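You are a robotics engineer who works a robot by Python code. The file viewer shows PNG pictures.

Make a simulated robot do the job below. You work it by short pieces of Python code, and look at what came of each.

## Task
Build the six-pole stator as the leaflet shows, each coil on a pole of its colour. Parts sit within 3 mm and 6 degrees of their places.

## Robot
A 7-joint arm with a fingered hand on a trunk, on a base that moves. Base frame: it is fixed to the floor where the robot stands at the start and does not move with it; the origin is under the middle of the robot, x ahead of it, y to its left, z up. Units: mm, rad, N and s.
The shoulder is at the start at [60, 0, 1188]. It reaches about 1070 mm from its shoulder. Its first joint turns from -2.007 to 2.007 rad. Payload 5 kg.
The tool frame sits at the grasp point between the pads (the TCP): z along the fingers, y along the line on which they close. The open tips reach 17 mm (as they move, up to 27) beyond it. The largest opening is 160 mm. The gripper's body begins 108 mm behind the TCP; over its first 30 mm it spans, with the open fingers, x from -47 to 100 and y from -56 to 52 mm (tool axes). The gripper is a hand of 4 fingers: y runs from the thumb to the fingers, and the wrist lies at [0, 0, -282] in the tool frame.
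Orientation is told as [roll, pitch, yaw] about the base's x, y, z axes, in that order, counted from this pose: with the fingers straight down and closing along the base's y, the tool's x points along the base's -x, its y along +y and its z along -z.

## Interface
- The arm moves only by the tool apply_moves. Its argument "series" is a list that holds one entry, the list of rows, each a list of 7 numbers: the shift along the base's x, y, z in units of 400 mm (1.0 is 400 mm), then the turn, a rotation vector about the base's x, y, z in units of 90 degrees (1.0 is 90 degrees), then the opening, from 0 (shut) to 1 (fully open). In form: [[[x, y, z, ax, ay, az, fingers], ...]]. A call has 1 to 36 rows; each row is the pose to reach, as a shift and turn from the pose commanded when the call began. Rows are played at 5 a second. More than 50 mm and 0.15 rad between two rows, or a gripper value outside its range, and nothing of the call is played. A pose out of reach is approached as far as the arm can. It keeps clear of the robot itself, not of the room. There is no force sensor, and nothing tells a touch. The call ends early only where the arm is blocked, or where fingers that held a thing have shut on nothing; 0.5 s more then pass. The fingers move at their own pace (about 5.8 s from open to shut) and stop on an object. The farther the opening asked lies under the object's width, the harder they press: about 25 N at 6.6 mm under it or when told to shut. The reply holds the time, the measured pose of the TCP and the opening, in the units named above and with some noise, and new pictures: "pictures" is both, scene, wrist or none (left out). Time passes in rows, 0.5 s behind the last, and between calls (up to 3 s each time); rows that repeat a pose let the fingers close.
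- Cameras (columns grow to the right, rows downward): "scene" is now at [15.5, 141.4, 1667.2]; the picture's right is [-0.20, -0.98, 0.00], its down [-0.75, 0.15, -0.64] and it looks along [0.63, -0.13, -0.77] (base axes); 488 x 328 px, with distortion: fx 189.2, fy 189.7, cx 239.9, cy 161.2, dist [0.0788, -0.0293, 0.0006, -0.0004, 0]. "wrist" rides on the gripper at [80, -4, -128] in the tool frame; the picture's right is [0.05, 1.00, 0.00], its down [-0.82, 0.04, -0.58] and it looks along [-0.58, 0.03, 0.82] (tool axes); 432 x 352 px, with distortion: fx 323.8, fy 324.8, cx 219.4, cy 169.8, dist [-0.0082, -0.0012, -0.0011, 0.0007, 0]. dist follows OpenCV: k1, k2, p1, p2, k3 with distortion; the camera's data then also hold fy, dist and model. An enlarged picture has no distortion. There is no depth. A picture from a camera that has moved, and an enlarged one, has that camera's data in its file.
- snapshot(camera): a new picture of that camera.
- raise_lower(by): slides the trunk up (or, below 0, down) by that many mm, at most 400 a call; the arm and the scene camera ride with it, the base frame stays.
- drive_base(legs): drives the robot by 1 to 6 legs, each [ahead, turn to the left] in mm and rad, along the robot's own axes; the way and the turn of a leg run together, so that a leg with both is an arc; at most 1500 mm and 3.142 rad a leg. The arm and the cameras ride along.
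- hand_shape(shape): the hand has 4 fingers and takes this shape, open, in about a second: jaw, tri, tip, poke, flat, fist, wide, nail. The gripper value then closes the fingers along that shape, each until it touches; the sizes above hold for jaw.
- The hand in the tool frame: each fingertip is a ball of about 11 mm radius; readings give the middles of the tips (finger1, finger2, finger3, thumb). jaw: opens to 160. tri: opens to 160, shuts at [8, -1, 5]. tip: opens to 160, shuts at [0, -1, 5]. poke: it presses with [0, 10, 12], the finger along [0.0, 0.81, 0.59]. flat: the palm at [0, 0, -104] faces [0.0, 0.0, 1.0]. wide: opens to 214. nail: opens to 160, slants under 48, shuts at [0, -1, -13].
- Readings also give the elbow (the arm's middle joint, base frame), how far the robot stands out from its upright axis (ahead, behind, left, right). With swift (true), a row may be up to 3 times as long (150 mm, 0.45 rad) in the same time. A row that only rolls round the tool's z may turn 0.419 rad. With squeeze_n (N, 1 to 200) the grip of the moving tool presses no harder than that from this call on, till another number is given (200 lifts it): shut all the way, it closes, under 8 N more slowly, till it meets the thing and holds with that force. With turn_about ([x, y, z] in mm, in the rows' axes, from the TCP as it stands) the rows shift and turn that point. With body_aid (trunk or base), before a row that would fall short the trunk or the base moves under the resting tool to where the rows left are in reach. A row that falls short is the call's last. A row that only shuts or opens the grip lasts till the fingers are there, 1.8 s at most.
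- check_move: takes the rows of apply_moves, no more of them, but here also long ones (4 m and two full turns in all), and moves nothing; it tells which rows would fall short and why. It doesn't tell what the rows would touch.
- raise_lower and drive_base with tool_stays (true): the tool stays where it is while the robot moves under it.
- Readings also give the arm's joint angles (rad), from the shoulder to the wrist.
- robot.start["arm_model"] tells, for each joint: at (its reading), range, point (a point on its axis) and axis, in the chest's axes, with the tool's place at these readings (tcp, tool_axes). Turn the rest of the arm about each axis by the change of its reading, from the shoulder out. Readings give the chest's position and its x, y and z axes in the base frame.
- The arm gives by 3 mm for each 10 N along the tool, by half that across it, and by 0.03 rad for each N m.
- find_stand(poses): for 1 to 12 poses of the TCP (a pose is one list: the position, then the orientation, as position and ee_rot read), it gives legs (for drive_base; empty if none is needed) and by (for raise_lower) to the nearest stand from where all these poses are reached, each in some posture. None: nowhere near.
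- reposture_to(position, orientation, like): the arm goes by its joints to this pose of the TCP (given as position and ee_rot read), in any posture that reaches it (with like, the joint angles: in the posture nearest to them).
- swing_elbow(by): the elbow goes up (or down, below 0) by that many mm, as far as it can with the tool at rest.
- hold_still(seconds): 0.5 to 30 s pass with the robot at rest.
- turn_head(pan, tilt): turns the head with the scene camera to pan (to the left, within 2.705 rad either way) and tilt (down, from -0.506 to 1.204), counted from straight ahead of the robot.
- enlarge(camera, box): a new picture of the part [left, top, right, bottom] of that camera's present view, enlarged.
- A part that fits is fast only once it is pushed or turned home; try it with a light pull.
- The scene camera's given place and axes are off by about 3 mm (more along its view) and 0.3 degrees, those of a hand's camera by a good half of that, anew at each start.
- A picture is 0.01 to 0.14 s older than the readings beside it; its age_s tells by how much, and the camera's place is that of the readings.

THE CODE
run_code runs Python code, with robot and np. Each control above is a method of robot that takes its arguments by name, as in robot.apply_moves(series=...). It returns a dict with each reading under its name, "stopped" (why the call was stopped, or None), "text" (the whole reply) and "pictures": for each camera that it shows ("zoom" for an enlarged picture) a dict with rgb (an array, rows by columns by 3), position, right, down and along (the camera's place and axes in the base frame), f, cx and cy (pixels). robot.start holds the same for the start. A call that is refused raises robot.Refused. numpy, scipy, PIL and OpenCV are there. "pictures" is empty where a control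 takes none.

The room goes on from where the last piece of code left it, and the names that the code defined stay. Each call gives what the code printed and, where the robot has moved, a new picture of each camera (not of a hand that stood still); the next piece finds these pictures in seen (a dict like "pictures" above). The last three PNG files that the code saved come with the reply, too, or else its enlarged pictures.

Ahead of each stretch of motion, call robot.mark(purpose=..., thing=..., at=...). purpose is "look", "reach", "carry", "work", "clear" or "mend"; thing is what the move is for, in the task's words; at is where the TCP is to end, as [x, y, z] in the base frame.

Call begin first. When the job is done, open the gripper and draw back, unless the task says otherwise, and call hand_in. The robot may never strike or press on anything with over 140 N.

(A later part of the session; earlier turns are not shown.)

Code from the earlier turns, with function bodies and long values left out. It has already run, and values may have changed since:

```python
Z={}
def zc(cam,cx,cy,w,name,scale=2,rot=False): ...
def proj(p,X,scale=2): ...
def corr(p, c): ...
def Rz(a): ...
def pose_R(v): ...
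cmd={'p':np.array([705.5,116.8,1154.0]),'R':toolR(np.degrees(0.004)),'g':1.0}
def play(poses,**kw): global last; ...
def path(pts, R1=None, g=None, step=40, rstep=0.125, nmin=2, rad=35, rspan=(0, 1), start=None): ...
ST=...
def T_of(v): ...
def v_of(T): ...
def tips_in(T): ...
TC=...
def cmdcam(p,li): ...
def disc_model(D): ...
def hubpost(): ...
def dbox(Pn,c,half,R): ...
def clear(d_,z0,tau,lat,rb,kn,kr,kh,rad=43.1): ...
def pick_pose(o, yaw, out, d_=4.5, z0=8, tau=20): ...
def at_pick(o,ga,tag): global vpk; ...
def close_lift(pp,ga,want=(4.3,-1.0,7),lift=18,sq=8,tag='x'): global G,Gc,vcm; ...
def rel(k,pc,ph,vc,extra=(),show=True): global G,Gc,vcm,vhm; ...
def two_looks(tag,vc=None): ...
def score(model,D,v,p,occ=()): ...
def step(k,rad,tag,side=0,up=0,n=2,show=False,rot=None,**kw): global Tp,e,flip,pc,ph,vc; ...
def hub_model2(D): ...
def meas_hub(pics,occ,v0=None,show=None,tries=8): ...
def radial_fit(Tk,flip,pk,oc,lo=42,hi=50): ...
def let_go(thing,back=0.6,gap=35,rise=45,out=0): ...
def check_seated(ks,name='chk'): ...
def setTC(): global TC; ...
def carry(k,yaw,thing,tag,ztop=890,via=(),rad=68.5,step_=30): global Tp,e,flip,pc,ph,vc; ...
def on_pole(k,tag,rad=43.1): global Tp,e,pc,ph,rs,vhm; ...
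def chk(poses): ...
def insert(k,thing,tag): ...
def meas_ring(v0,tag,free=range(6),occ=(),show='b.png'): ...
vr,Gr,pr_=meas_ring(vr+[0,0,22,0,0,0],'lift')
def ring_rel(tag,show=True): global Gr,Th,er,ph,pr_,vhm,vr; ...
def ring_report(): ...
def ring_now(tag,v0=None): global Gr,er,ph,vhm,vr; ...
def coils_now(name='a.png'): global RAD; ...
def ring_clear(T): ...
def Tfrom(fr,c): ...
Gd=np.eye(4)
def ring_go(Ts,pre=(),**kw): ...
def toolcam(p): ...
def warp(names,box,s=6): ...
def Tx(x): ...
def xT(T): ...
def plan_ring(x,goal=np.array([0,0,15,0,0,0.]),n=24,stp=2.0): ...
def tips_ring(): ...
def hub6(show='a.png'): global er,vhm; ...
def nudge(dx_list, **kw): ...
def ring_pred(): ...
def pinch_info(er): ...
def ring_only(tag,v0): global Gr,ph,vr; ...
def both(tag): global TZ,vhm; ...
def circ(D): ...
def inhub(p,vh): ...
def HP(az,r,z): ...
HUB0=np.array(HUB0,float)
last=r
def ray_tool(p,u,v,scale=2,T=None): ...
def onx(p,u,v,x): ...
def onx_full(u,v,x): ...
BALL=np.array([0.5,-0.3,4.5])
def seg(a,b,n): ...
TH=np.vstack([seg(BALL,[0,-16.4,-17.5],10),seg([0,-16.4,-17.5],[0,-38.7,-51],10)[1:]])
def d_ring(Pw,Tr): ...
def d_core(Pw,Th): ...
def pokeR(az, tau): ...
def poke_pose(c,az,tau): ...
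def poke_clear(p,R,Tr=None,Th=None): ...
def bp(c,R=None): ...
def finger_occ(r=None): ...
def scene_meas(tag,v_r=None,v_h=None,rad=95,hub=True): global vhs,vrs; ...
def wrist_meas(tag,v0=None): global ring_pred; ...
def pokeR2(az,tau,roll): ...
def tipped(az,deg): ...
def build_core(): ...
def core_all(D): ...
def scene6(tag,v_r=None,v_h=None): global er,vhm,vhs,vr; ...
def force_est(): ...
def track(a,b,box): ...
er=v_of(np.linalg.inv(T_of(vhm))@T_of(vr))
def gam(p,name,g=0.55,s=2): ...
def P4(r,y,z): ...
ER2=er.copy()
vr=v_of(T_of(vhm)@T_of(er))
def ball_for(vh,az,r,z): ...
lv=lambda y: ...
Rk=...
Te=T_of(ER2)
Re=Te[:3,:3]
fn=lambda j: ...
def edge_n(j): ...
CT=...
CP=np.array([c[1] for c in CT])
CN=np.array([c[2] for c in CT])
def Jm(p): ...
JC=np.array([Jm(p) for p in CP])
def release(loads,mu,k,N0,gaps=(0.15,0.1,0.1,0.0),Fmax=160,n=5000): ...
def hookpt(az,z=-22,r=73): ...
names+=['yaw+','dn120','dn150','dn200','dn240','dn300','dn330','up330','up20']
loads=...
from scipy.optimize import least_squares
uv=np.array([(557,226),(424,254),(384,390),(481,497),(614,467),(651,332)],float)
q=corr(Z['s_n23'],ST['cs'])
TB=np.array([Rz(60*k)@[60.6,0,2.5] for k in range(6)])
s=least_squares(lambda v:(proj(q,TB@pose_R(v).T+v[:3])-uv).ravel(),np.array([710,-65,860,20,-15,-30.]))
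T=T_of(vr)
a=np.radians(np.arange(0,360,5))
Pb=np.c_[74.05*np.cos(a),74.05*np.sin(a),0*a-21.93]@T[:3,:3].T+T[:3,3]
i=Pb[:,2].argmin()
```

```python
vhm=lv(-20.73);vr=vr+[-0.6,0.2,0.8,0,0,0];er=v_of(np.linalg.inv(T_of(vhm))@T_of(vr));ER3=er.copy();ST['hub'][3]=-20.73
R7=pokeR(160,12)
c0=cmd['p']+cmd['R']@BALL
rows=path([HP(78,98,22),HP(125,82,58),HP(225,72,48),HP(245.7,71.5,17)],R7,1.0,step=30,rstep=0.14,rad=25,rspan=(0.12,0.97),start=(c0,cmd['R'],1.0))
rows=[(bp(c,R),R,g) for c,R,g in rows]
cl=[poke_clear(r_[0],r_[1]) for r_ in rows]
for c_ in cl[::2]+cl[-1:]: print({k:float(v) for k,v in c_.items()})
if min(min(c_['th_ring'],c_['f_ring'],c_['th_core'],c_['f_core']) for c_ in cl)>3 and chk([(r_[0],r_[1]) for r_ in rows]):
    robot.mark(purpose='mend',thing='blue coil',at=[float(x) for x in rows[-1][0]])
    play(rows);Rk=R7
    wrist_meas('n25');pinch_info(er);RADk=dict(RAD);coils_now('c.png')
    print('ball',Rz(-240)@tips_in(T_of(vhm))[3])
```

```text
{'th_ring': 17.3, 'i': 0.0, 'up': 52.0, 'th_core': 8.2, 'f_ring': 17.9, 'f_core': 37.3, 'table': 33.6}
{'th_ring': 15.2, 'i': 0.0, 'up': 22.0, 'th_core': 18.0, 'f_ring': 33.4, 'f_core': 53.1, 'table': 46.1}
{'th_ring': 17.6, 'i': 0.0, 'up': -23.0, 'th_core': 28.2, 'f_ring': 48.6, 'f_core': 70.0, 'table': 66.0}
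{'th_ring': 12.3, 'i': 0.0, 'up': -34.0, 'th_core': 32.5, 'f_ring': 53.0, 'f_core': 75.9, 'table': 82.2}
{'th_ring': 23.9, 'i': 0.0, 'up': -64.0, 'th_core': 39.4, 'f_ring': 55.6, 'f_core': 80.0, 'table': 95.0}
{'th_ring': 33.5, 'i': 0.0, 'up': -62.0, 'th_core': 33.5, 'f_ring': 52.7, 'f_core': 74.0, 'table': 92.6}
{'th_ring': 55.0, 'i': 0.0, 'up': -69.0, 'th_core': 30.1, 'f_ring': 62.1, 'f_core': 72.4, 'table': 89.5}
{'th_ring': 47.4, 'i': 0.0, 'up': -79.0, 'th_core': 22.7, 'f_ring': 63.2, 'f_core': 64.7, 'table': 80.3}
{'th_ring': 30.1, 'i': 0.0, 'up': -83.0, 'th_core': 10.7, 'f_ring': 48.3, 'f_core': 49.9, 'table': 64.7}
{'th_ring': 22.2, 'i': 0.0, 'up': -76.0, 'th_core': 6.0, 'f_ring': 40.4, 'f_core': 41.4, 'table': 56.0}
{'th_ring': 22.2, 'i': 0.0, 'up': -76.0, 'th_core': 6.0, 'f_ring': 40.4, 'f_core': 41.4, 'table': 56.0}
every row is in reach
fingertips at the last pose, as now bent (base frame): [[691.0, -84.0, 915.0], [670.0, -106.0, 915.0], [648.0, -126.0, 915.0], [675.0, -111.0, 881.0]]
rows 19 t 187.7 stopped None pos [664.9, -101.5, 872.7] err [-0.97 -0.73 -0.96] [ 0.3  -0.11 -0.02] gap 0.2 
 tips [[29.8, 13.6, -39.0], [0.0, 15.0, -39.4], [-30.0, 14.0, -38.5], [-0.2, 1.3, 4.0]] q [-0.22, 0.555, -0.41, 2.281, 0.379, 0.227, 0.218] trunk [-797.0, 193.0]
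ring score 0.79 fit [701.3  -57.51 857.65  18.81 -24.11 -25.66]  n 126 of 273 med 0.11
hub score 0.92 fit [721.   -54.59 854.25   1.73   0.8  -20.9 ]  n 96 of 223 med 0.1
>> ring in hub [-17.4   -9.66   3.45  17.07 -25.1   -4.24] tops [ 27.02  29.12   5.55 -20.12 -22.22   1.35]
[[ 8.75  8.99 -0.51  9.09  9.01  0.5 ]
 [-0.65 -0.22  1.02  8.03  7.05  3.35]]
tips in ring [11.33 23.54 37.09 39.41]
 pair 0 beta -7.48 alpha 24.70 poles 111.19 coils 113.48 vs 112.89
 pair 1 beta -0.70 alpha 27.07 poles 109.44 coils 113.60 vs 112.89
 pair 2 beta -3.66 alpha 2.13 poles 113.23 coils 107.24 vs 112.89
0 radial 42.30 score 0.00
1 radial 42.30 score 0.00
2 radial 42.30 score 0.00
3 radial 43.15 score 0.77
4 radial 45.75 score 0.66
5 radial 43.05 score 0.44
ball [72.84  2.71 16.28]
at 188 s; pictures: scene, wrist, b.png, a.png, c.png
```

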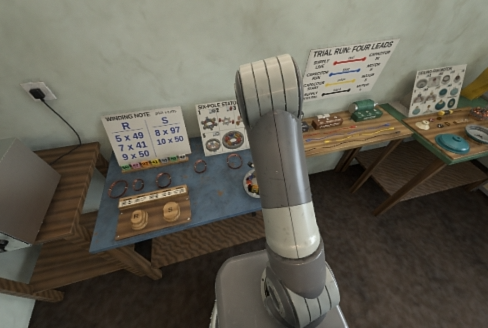

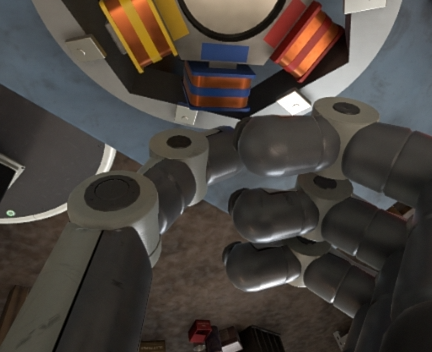

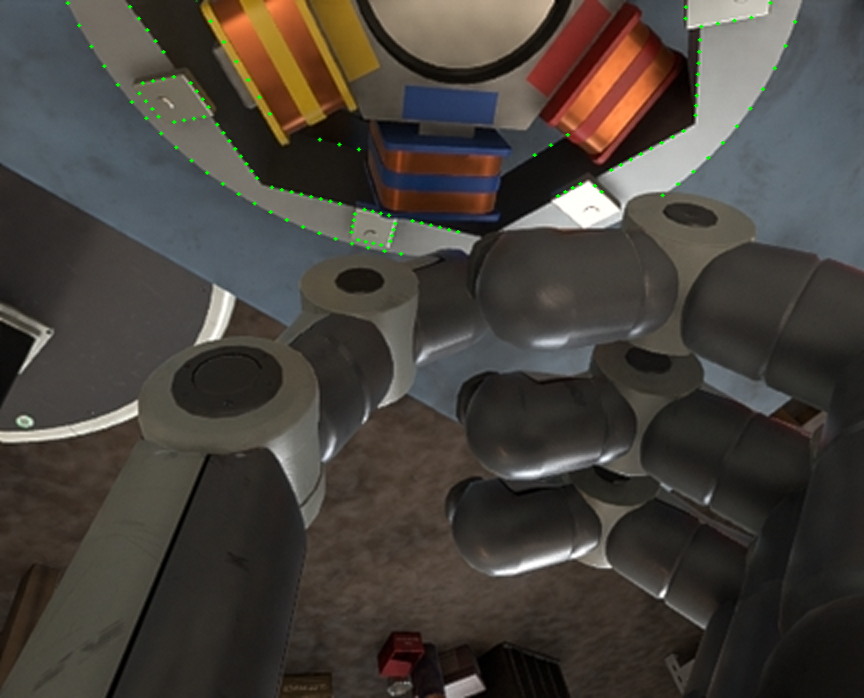

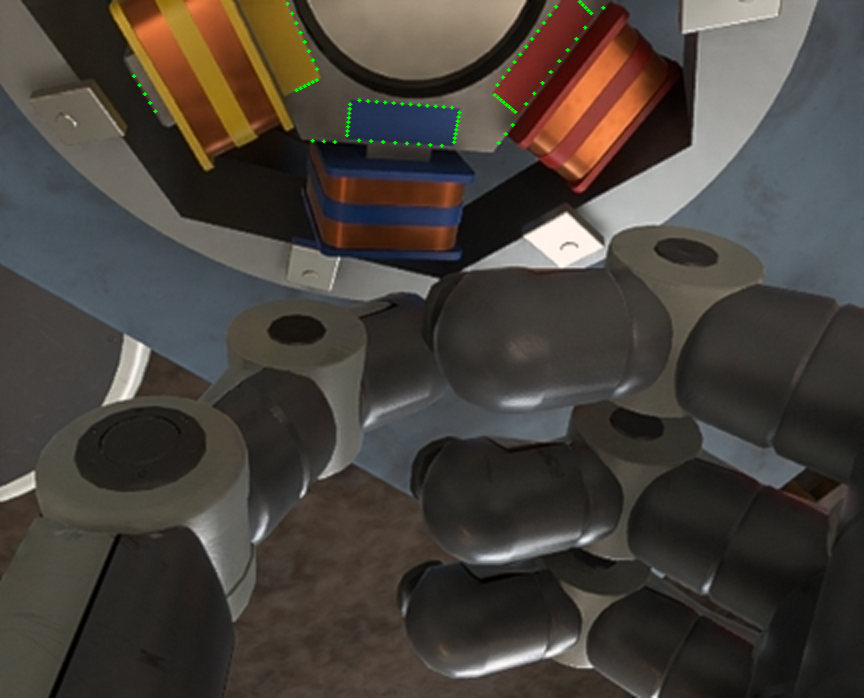

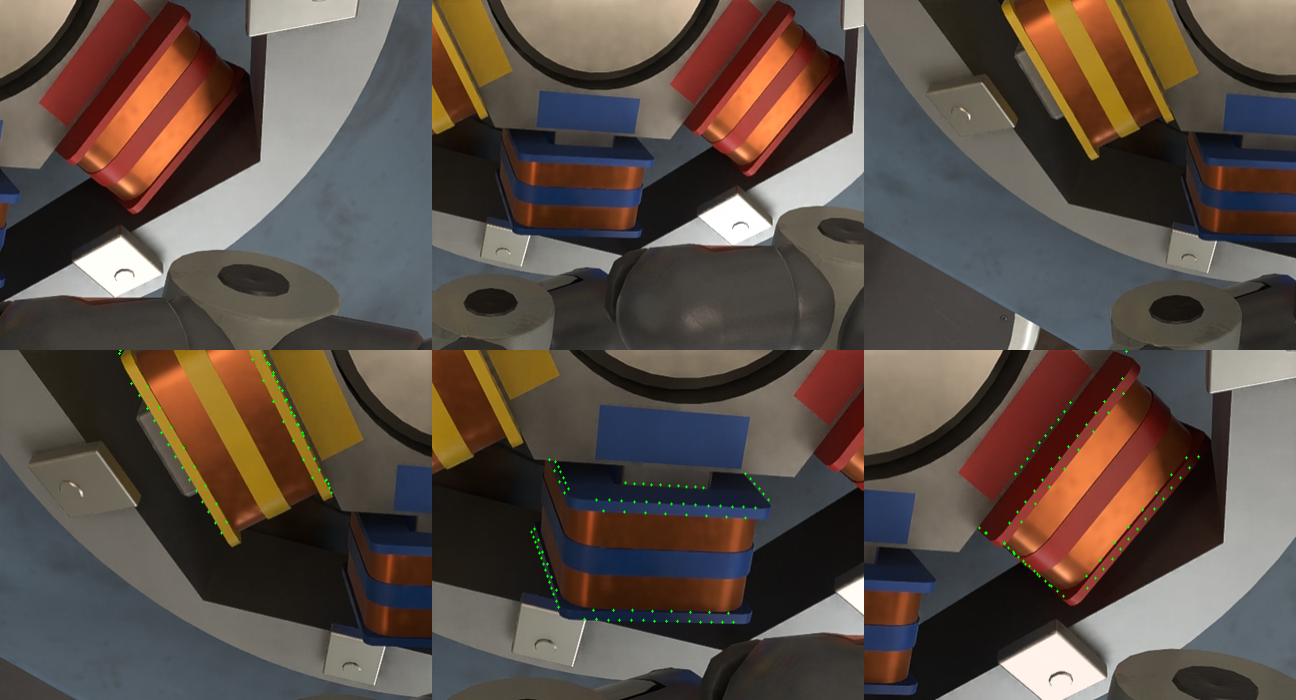

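```python
A4=Rz(-20.8+240)
tgt=cmd['p']+A4@[-11.0,-2.0,-2.8]
robot.mark(purpose='mend',thing='blue coil',at=[float(x) for x in tgt])
play(path([cmd['p']+A4@[-5.5,-2.0,-2.3],tgt],Rk,1.0,step=3.2,rad=2))
RAD.update(RADk);wrist_meas('n26');coils_now('c.png');RAD.update({0:43.05,1:43.35,2:43.05})
print('ball',Rz(-240)@tips_in(T_of(vhm))[3])
```

```text
rows 6 t 189.4 stopped None pos [672.5, -92.9, 871.5] err [-0.63 -0.64  0.64] [ 0.3  -0.11 -0.02] gap 0.2 
 tips [[29.8, 13.6, -39.0], [0.0, 15.0, -39.4], [-30.0, 14.0, -38.5], [-0.2, 1.3, 4.0]] q [-0.244, 0.572, -0.415, 2.262, 0.382, 0.236, 0.236] trunk [-797.0, 193.0]
ring score 0.86 fit [702.57 -58.27 856.49  16.53 -24.6  -26.34]  n 112 of 231 med 0.08
hub score 0.93 fit [721.94 -56.23 853.47   1.22   0.84 -21.15]  n 114 of 219 med 0.09
>> ring in hub [-17.37  -8.83   2.96  15.33 -25.58  -4.8 ] tops [ 27.01  27.47   3.41 -21.1  -21.56   2.5 ]
[[ 8.61  7.05 -0.36  8.96  8.95  0.53]
 [-0.55 -1.94  1.61  8.12  6.88  3.64]]
tips in ring [ 3.25 14.32 27.07 33.93]
0 radial 43.55 score 1.00
1 radial 42.30 score 0.00
2 radial 42.30 score 0.00
3 radial 43.05 score 0.52
4 radial 42.90 score 0.65
5 radial 43.00 score 0.45
ball [61.35 -0.7  15.05]
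at 189 s; pictures: scene, wrist, b.png, a.png, c.png
```

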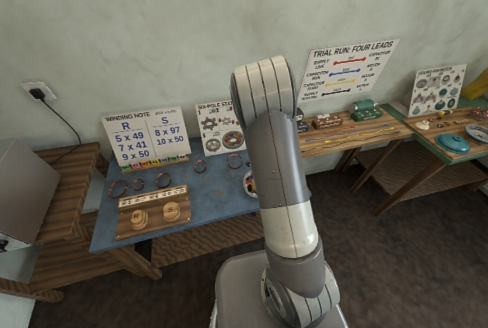

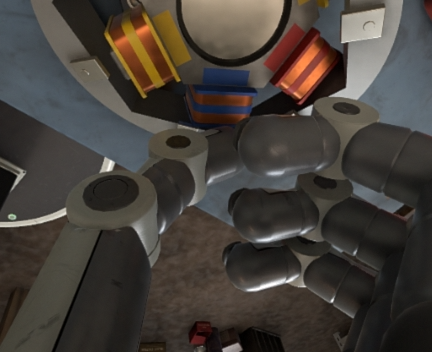

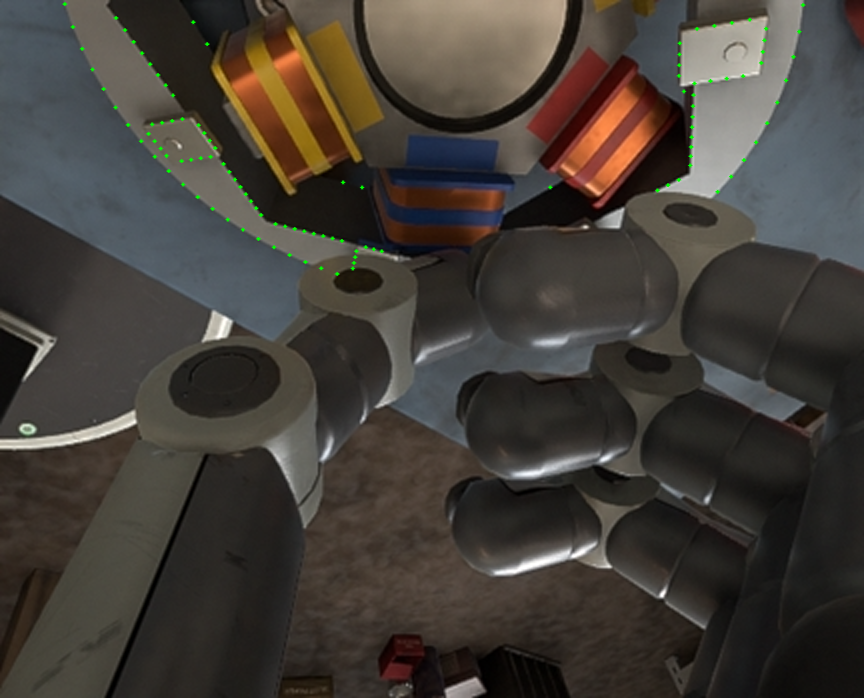

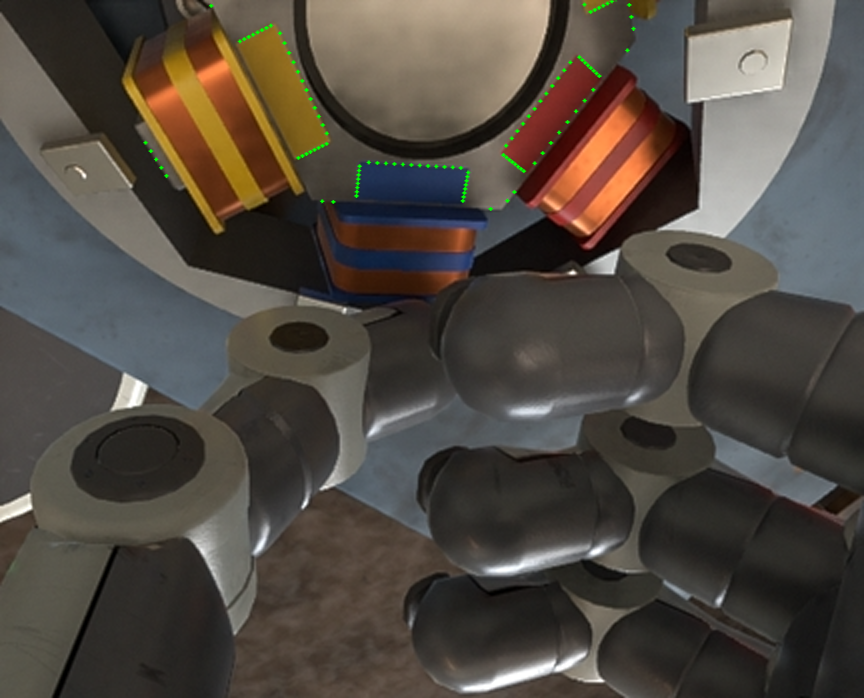

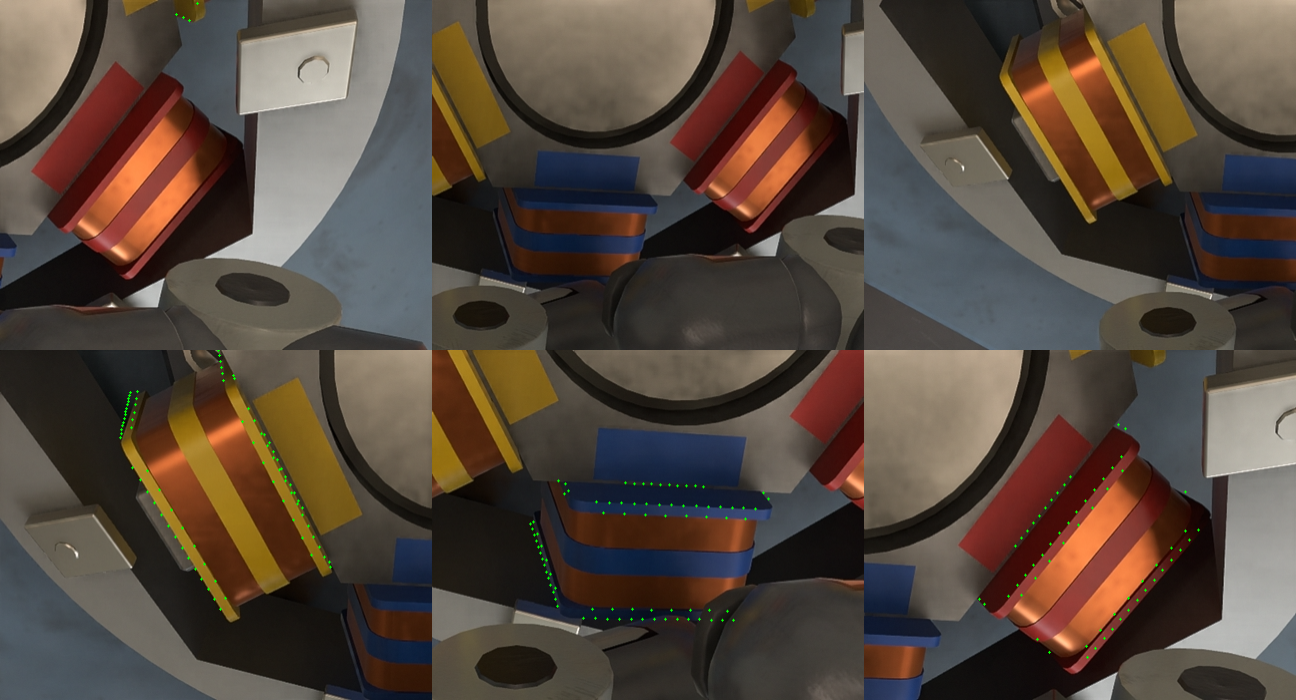

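```python
RAD[4]=43.05;VRa,VHa=vr.copy(),vhm.copy()
c0=cmd['p']+Rk@BALL;d0=c0-HUB0[:3]
def turn(a,dr,dz): 
    d=Rz(a)@d0;d[:2]*=(np.hypot(*d[:2])+dr)/np.hypot(*d[:2]);return bp(HUB0[:3]+d+[0,0,dz])
tgt=turn(-7.5,-1.2,-0.5)
robot.mark(purpose='mend',thing='core',at=[float(x) for x in tgt])
play(path([turn(-1.5,-1.2,-0.5),turn(-4.5,-1.2,-0.5),tgt],Rk,1.0,step=2.5,rad=1))
wrist_meas('n27');print(vr-VRa,vhm-VHa)
print('ball',Rz(-240)@tips_in(T_of(vhm))[3])
```

```text
rows 5 t 190.7 stopped None pos [668.7, -86.1, 871.1] err [-1.08 -1.02  0.74] [ 0.25 -0.23 -0.19] gap 0.2 
 tips [[29.8, 13.6, -39.0], [0.0, 15.0, -39.4], [-30.0, 14.0, -38.5], [0.0, 2.0, 4.8]] q [-0.269, 0.567, -0.422, 2.274, 0.387, 0.229, 0.253] trunk [-797.0, 193.0]
ring score 0.87 fit [703.08 -58.37 856.68  16.56 -24.51 -26.09]  n 106 of 226 med 0.08
hub score 0.85 fit [722.55 -56.21 853.44   0.88   0.65 -21.23]  n 137 of 227 med 0.07
>> ring in hub [-17.4   -9.01   3.18  15.69 -25.26  -4.57] tops [ 26.94  27.85   4.09 -20.58 -21.48   2.28]
[[ 8.5   7.5  -0.33  9.18  9.02  0.45]
 [-0.7  -1.53  1.5   8.16  9.83  3.47]]
tips in ring [ 5.49 16.58 29.31 35.71]
[ 0.5  -0.1   0.19  0.03  0.09  0.24] [ 0.61  0.01 -0.03 -0.34 -0.19 -0.09]
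ball [60.33 -7.71 13.71]
at 191 s; pictures: scene, wrist, g_n27.png, b.png, a.png
```

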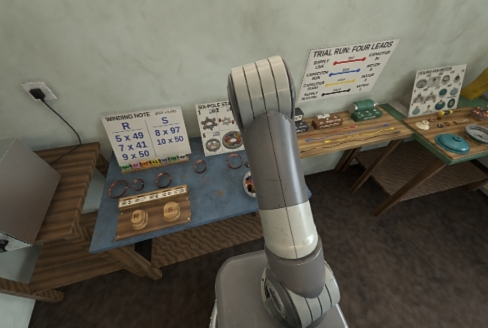

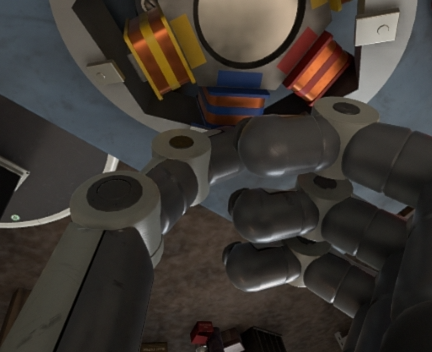

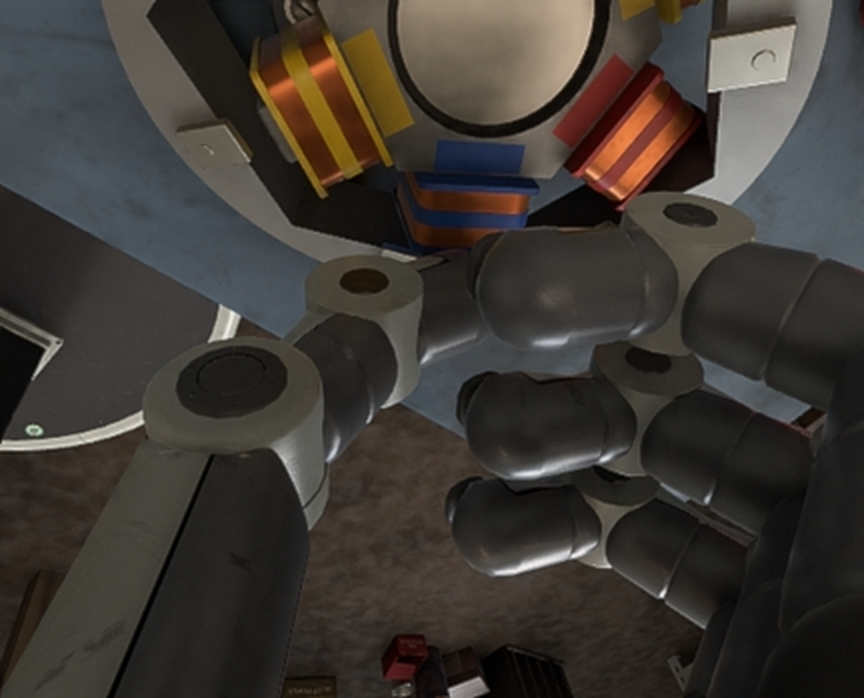

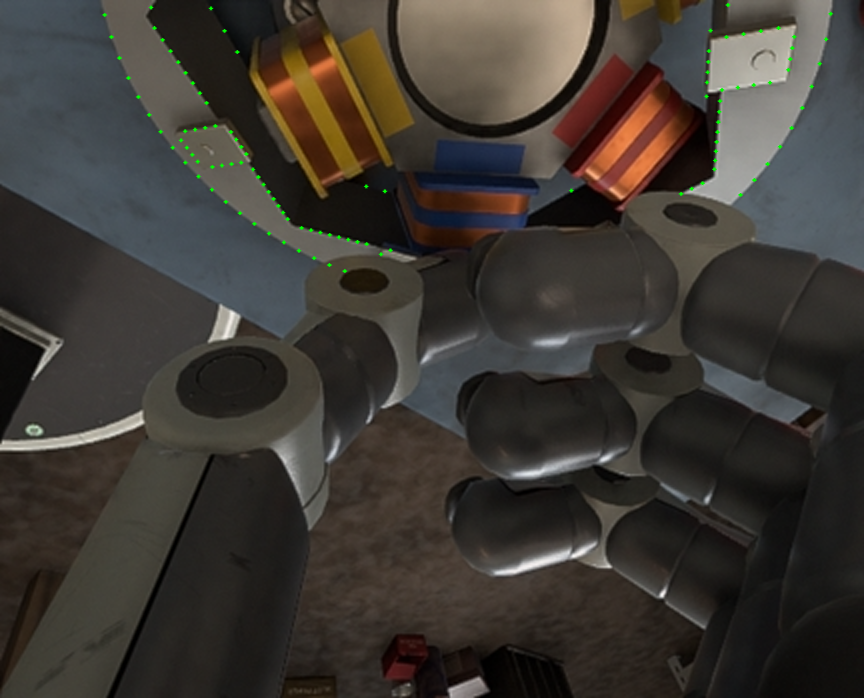

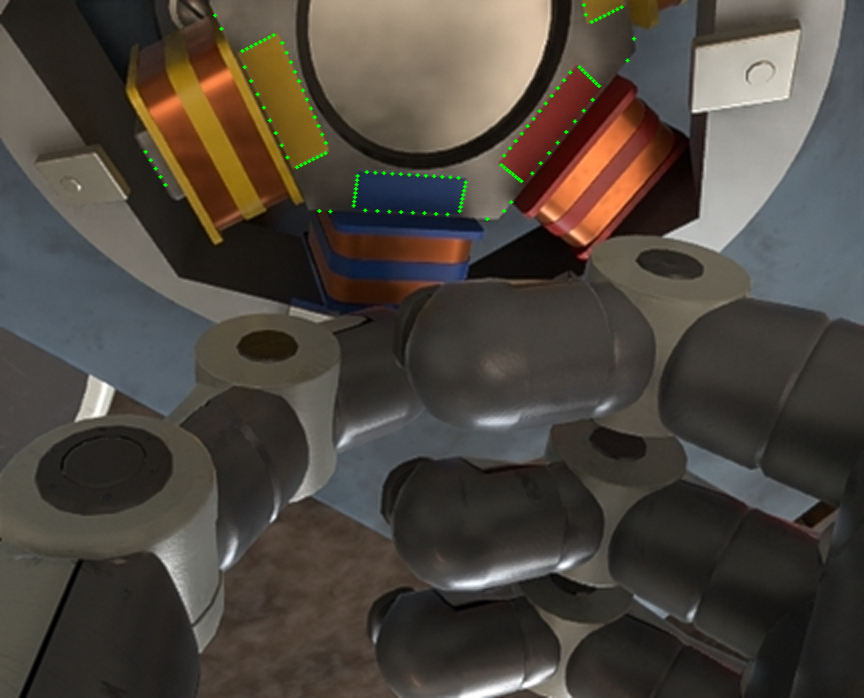

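```python
vhm=lv(-21.1);Th_=T_of(vhm);vr=v_of(Th_@T_of([-17,-9.2,3.3,17.3,-24.7,-4.8]))
def CP_(az,r,z): return (Th_@np.r_[Rz(az)@[r,0,z],1])[:3]
for laz,tau in((160,12),(160,-10),(175,-12)):
  R_=pokeR(laz,tau)
  for r_,z_ in((54,8),(56,8),(56,12),(54,4)):
    o=[]
    for az in np.arange(220,195,-1.):
        p_=bp(CP_(az,r_,z_),R_);t=TH@R_.T+p_;o.append((d_core(t,Th_)-12).min())
    o=np.array(o);i=o.argmax();j=i+np.argmax(o[i:]<0);az=220-j
    p_=bp(CP_(az,r_,z_),R_);t=TH@R_.T+p_;k=d_core(t,Th_).argmin();g=np.array([d_core(t[k:k+1]+e*.05,Th_)[0]-d_core(t[k:k+1]-e*.05,Th_)[0] for e in np.eye(3)])/.1
    print(laz,tau,r_,z_,'best az',220-i,round(o[i],1),'touch az',az,'push dir in pole3',Rz(-(vhm[5]+180))@-g,{k:float(v) for k,v in poke_clear(p_,R_).items() if k[0]=='f' or k=='th_ring'})
```

```text
160 12 54 8 best az 211 -0.8 touch az 211 push dir in pole3 [-0.87  0.5  -0.  ] {'th_ring': 21.4, 'f_ring': 34.2, 'f_core': 32.6}
160 12 56 8 best az 211 0.1 touch az 210 push dir in pole3 [-0.04 -0.94 -0.34] {'th_ring': 21.3, 'f_ring': 35.9, 'f_core': 32.4}
160 12 56 12 best az 210 1.5 touch az 208 push dir in pole3 [-0.   -0.94 -0.34] {'th_ring': 25.6, 'f_ring': 39.1, 'f_core': 36.4}
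160 12 54 4 best az 212 -1.6 touch az 212 push dir in pole3 [-0.87  0.5   0.  ] {'th_ring': 17.7, 'f_ring': 31.4, 'f_core': 28.6}
160 -10 54 8 best az 210 -0.2 touch az 210 push dir in pole3 [-0.   -0.97 -0.23] {'th_ring': 21.8, 'f_ring': 12.2, 'f_core': 20.3}
160 -10 56 8 best az 210 0.8 touch az 209 push dir in pole3 [-0.   -0.97 -0.23] {'th_ring': 21.8, 'f_ring': 13.4, 'f_core': 20.1}
160 -10 56 12 best az 210 1.6 touch az 208 push dir in pole3 [-0.   -0.94 -0.34] {'th_ring': 25.6, 'f_ring': 16.8, 'f_core': 24.0}
160 -10 54 4 best az 211 -0.8 touch az 211 push dir in pole3 [-0.87  0.5   0.  ] {'th_ring': 18.2, 'f_ring': 8.9, 'f_core': 16.4}
175 -12 54 8 best az 210 0.0 touch az 209 push dir in pole3 [-0. -1. -0.] {'th_ring': 22.3, 'f_ring': 6.5, 'f_core': 18.6}
175 -12 56 8 best az 210 1.0 touch az 208 push dir in pole3 [-0. -1. -0.] {'th_ring': 22.3, 'f_ring': 7.4, 'f_core': 18.4}
175 -12 56 12 best az 210 1.6 touch az 208 push dir in pole3 [-0.   -0.94 -0.34] {'th_ring': 25.6, 'f_ring': 11.1, 'f_core': 22.4}
175 -12 54 4 best az 210 -0.2 touch az 210 push dir in pole3 [-0.   -0.99 -0.13] {'th_ring': 18.7, 'f_ring': 2.6, 'f_core': 14.6}
at 191 s; pictures: none, as the robot has not moved
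```

```python
c0=cmd['p']+Rk@BALL;OFF=c0-CP_(232.7,59.3,12.9);print(OFF)
pts=[bp(CP_(*a)+OFF) for a in((228,65,16),(212,62,16),(210.5,55.5,12.5),(202,54.5,12))]
robot.mark(purpose='mend',thing='core',at=[float(x) for x in pts[-1]])
VRa=vr.copy()
play(path(pts,Rk,1.0,step=7,rad=3))
vhm=lv(-25.5);wrist_meas('n28',v_of(T_of(lv(-23.5))@np.linalg.inv(Th_)@T_of(vr)))
b_=tips_in(T_of(vhm))[3];print('ball',Rz(-180)@b_)
```

```text
[-0.91  1.48  0.8 ]
rows 9 t 193.0 stopped None pos [664.4, -58.1, 868.7] err [-1.39 -3.24 -0.76] [ 0.3  -0.11 -0.19] gap 0.2 
 tips [[29.8, 13.6, -39.0], [0.0, 15.0, -39.4], [-30.0, 14.0, -38.5], [-0.3, 2.0, 3.0]] q [-0.37, 0.569, -0.449, 2.292, 0.4, 0.229, 0.318] trunk [-797.0, 193.0]
ring score 0.89 fit [702.28 -57.13 855.95  16.42 -25.04 -26.23]  n 114 of 203 med 0.1
hub score 0.79 fit [721.84 -55.44 851.87  -0.05  -0.12 -21.82]  n 146 of 200 med 0.07
>> ring in hub [-17.52  -8.84   4.11  16.46 -24.92  -4.43] tops [ 27.54  29.23   5.8  -19.33 -21.02   2.42]
[[ 9.01  9.04  0.09  9.05  8.72 -0.06]
 [-0.29 -0.16  1.79  8.01  9.22  3.09]]
tips in ring [ 3.58 14.64 27.47 35.19]
ball [50.09 25.17 14.38]
at 193 s; pictures: scene, wrist, g_n28.png, b.png, a.png
```

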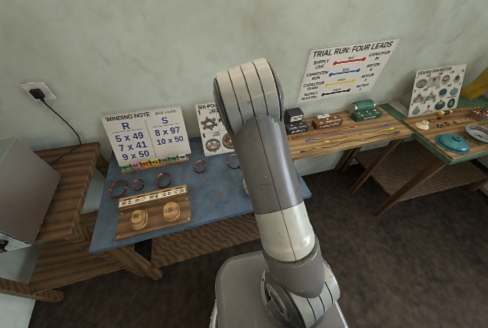

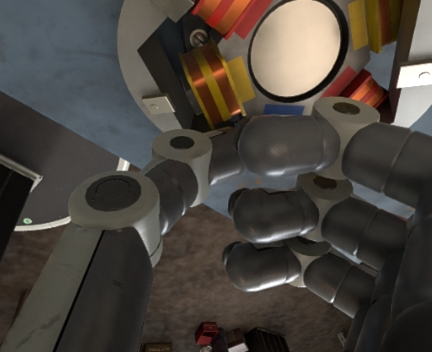

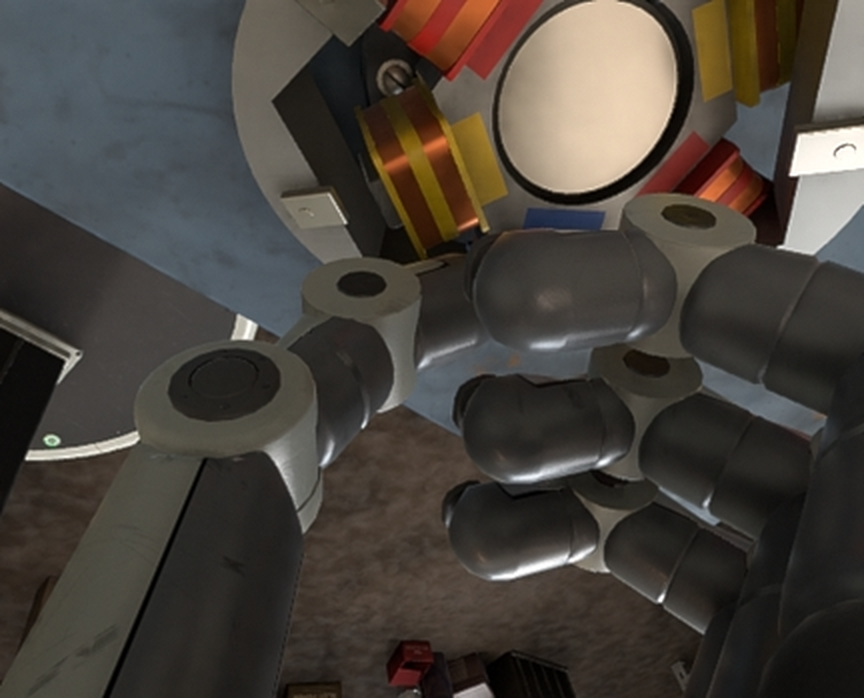

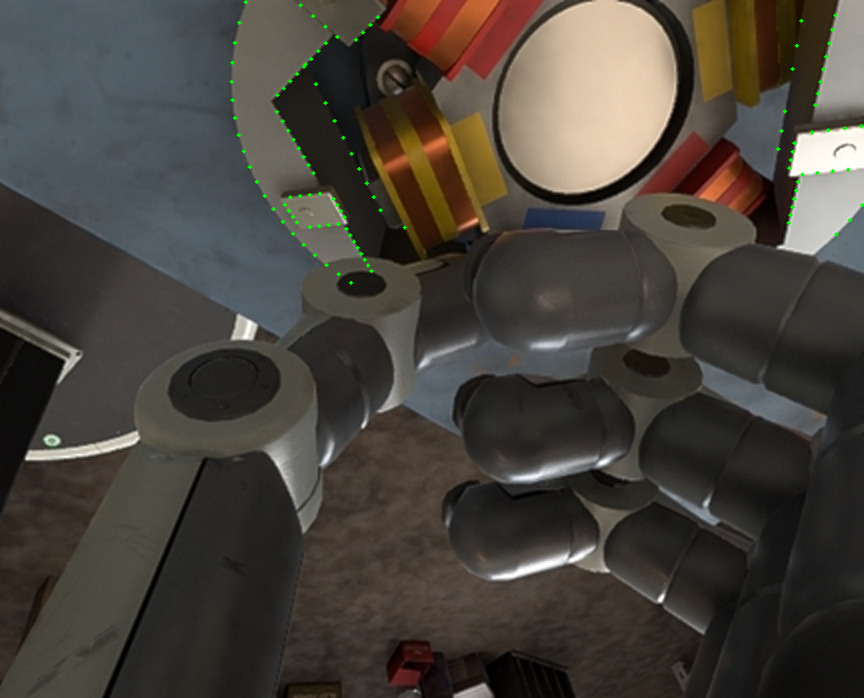

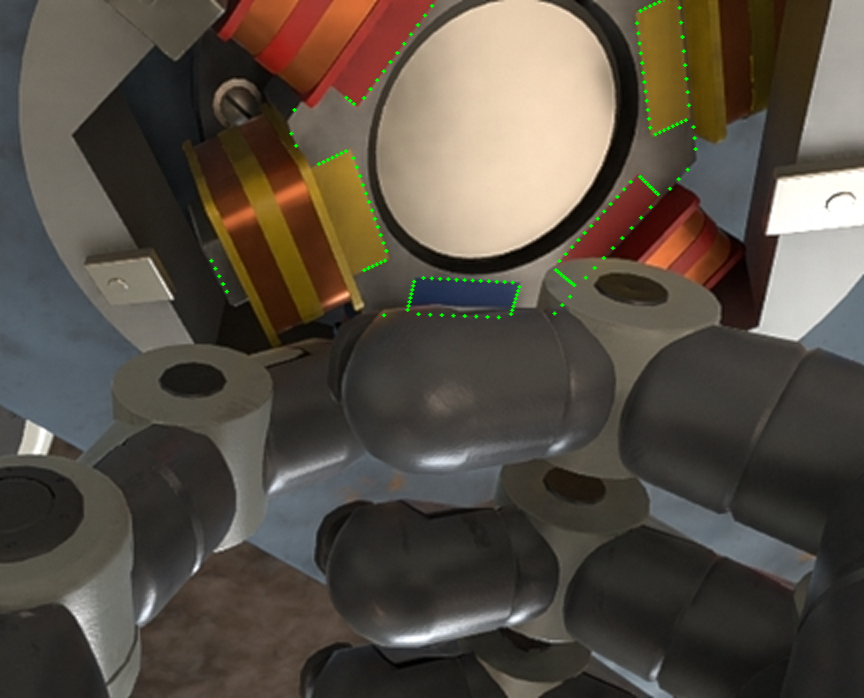

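```python
pinch_info(er)
pts=[bp(CP_(*a)+OFF) for a in((199.5,54.1,11.8),(196.8,53.8,11.6))]
robot.mark(purpose='mend',thing='core',at=[float(x) for x in pts[-1]])
play(path(pts,Rk,1.0,step=2,rad=1))
vhm=lv(-25.5);wrist_meas('n29',vr+[0,0,0,0,0,-2]);pinch_info(er)
b_=tips_in(T_of(vhm))[3];print('ball',Rz(-180)@b_)
RADk=dict(RAD);coils_now('c.png');RAD.update(RADk)
```

```text
pair 0 beta -7.51 alpha 24.55 poles 111.26 coils 113.51 vs 112.89
 pair 1 beta -0.92 alpha 26.46 poles 109.82 coils 110.95 vs 112.89
 pair 2 beta -3.97 alpha 1.72 poles 113.13 coils 107.07 vs 112.89
rows 4 t 194.3 stopped None pos [665.0, -53.3, 870.4] err [-1.63 -3.33  1.34] [ 0.25 -0.23 -0.19] gap 0.2 
 tips [[29.8, 13.6, -39.0], [0.0, 15.0, -39.4], [-30.0, 14.0, -38.5], [-0.3, 1.3, 4.1]] q [-0.386, 0.571, -0.457, 2.29, 0.4, 0.234, 0.325] trunk [-797.0, 193.0]
ring score 0.87 fit [703.22 -56.26 856.61  15.65 -25.21 -28.85]  n 114 of 198 med 0.1
hub score 0.76 fit [722.53 -55.51 852.41  -0.13  -0.12 -26.03]  n 146 of 198 med 0.08
>> ring in hub [-17.01  -9.16   4.21  15.78 -25.08  -2.87] tops [ 27.81  28.88   5.28 -19.39 -20.45   3.15]
[[ 8.88  8.82  0.03  8.76  8.65  0.22]
 [-0.46 -0.26  1.44  7.95  9.16  1.75]]
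tips in ring [ 2.75 12.88 25.15 37.3 ]
 pair 0 beta -5.97 alpha 24.74 poles 111.21 coils 113.04 vs 112.89
 pair 1 beta 0.51 alpha 25.93 poles 110.02 coils 110.86 vs 112.89
 pair 2 beta -2.58 alpha 1.08 poles 112.76 coils 106.09 vs 112.89
ball [50.74 24.3  14.29]
0 radial 43.15 score 0.63
1 radial 42.30 score 0.00
2 radial 43.15 score 0.51
3 radial 43.20 score 0.75
4 radial 47.10 score 0.12
5 radial 45.95 score 0.28
at 194 s; pictures: scene, wrist, b.png, a.png, c.png
```

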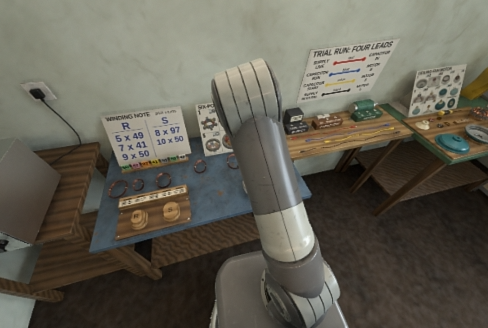

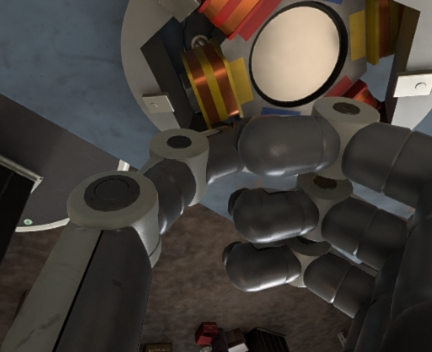

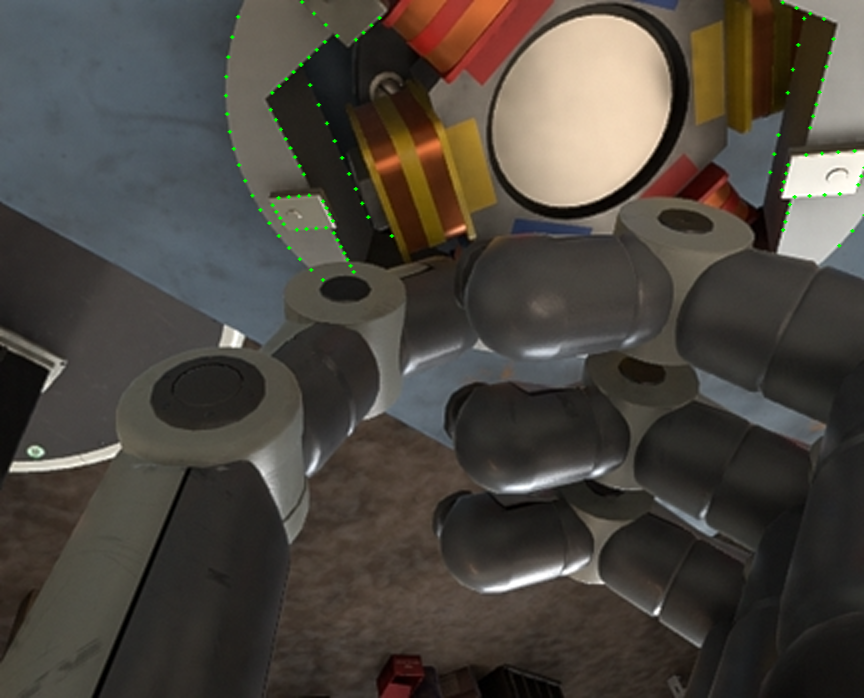

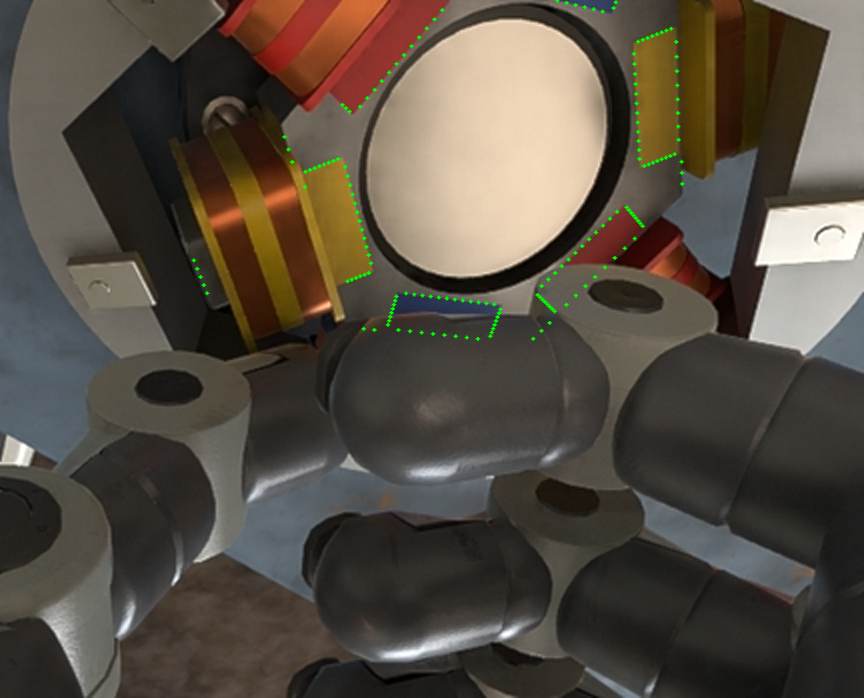

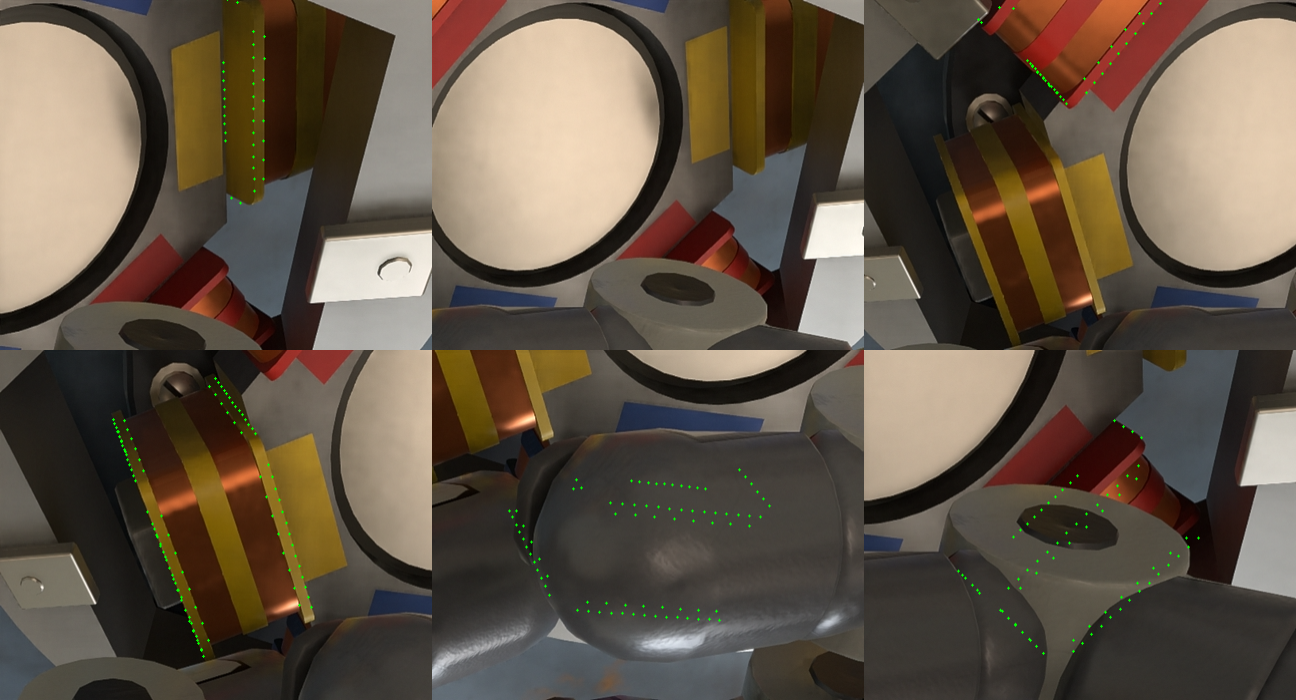

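```python
ST['hub'][3]=-26.03;print(Gd)
Tr_=T_of(vr);Th_=T_of(vhm)
def gripG(az,dy=2.0,dz=-7.0):
    G=np.eye(4);y=Rz(az)[:,0];z=np.array([0,0,-1.]);G[:3,:3]=np.stack([np.cross(y,z),y,z]);G[:3,3]=[0,dy,dz];return G
Gd2=gripG(302);Tg=Tr_@np.linalg.inv(Gd2);Rg=Tg[:3,:3];pre=Tg[:3,3]-Rg[:,2]*72
print(Tg,pre)
rows=path([cmd['p']+Rz(-26+208)@[2,5,40],pre],Rg,1.0,step=22,rstep=0.14,rad=20,rspan=(0.15,1))
cl=[poke_clear(r_[0],r_[1]) for r_ in rows]
for c_ in cl: print({k:float(v) for k,v in c_.items()})
Tl=Th_@T_of([0,0,26,0,0,0])@np.linalg.inv(Gd2)
ok=chk([(r_[0],r_[1]) for r_ in rows]+[(Tg[:3,3],Rg),(Tl[:3,3],Tl[:3,:3])])
```

```text
[[-0.    1.    0.   -0.5 ]
 [ 1.    0.    0.01 -0.8 ]
 [ 0.01  0.   -1.   -7.3 ]
 [ 0.    0.    0.    1.  ]]
[[  0.87   0.05   0.49 706.57]
 [  0.05  -1.     0.03 -54.08]
 [  0.49   0.    -0.87 850.53]
 [  0.     0.     0.     1.  ]] [670.98 -55.94 913.09]
{'th_ring': 23.2, 'i': 0.0, 'up': -61.0, 'th_core': -5.1, 'f_ring': 37.3, 'f_core': 38.2, 'table': 53.0}
{'th_ring': 26.0, 'i': 0.0, 'up': -63.0, 'th_core': -2.3, 'f_ring': 39.4, 'f_core': 41.2, 'table': 56.0}
{'th_ring': 30.0, 'i': 0.0, 'up': -65.0, 'th_core': 1.7, 'f_ring': 44.1, 'f_core': 46.3, 'table': 60.2}
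{'th_ring': 35.0, 'i': 0.0, 'up': -67.0, 'th_core': 6.8, 'f_ring': 52.3, 'f_core': 51.9, 'table': 65.5}
{'th_ring': 40.7, 'i': 0.0, 'up': -68.0, 'th_core': 12.7, 'f_ring': 58.6, 'f_core': 56.9, 'table': 71.5}
{'th_ring': 46.7, 'i': 0.0, 'up': -69.0, 'th_core': 18.8, 'f_ring': 66.0, 'f_core': 62.1, 'table': 77.6}
{'th_ring': 52.6, 'i': 0.0, 'up': -69.0, 'th_core': 24.7, 'f_ring': 73.3, 'f_core': 66.4, 'table': 83.6}
{'th_ring': 57.9, 'i': 0.0, 'up': -70.0, 'th_core': 30.0, 'f_ring': 79.4, 'f_core': 69.3, 'table': 88.9}
{'th_ring': 62.1, 'i': 0.0, 'up': -69.0, 'th_core': 34.1, 'f_ring': 83.8, 'f_core': 70.9, 'table': 93.1}
{'th_ring': 64.5, 'i': 0.0, 'up': -40.0, 'th_core': 36.2, 'f_ring': 85.7, 'f_core': 70.7, 'table': 95.3}
{'th_ring': 64.7, 'i': 0.0, 'up': -40.0, 'th_core': 37.0, 'f_ring': 86.2, 'f_core': 70.2, 'table': 96.2}
every row is in reach
fingertips at the last pose, as now bent (base frame): [[753.0, -64.0, 910.0], [724.0, -68.0, 910.0], [694.0, -71.0, 910.0], [722.0, -54.0, 867.0]]
at 194 s; pictures: scene, wrist
```

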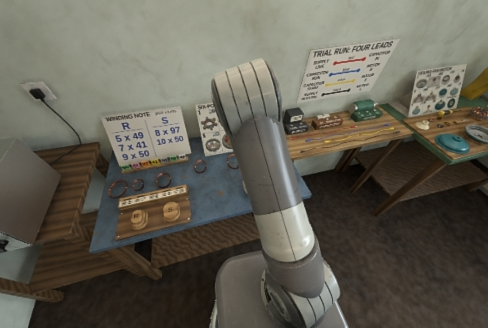

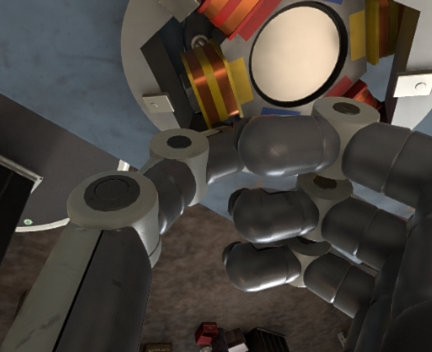

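```python
A_=Rz(-26+205)
rows=path([cmd['p']+A_@[0.5,6.5,3],cmd['p']+A_@[2,6,40],pre],Rg,1.0,step=22,rstep=0.14,rad=4,rspan=(0.2,1))
robot.mark(purpose='mend',thing='ring',at=[float(x) for x in Tg[:3,3]])
play(rows)
r=robot.hand_shape(shape='jaw');last=r;print(r['fingertips'],r['finger_gap'])
wrist_meas('n30');pinch_info(er);coils_now('c.png')
print(np.linalg.inv(Gd2)@TC@Gr)
```

```text
rows 11 t 197.2 stopped None pos [670.8, -55.0, 912.2] err [-0.18  0.94 -0.89] [ 0.24 -0.05  0.09] gap 0.2 
 tips [[29.8, 13.6, -39.0], [0.0, 15.0, -39.4], [-30.0, 14.0, -38.5], [-0.7, 0.2, 5.1]] q [0.915, 0.499, 0.728, 2.541, 0.541, -0.363, 0.815] trunk [-797.0, 193.0]
[[29.8, 88.8, 7.0], [0.0, 88.8, 7.2], [-30.2, 88.5, 6.3], [0.0, -86.8, 6.8]] 159.5
ring score 0.9 fit [702.91 -55.8  855.83  15.84 -25.15 -28.82]  n 278 of 315 med 0.09
hub score 0.94 fit [722.09 -54.91 851.73  -0.16  -0.03 -25.86]  n 231 of 226 med 0.06
>> ring in hub [-16.87  -9.18   4.08  16.   -25.1   -3.  ] tops [ 27.69  28.92   5.31 -19.53 -20.76   2.85]
[[ 8.83  8.85 -0.04  8.66  8.52  0.28]
 [-0.4  -0.4   1.33  7.81  9.17  1.79]]
tips in ring [58.15 58.12 58.12 60.62]
 pair 0 beta -6.14 alpha 24.75 poles 111.20 coils 113.09 vs 112.89
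 pair 1 beta 0.40 alpha 26.13 poles 109.89 coils 110.76 vs 112.89
 pair 2 beta -2.67 alpha 1.25 poles 112.83 coils 106.24 vs 112.89
0 radial 43.15 score 0.65
1 radial 43.20 score 0.69
2 radial 43.25 score 0.60
3 radial 43.10 score 0.52
4 radial 43.10 score 0.73
5 radial 43.25 score 0.67
[[  1.     0.    -0.    -0.89]
 [ -0.     1.     0.    -0.67]
 [  0.    -0.     1.   -71.76]
 [  0.     0.     0.     1.  ]]
at 198 s; pictures: scene, wrist, b.png, a.png, c.png
```

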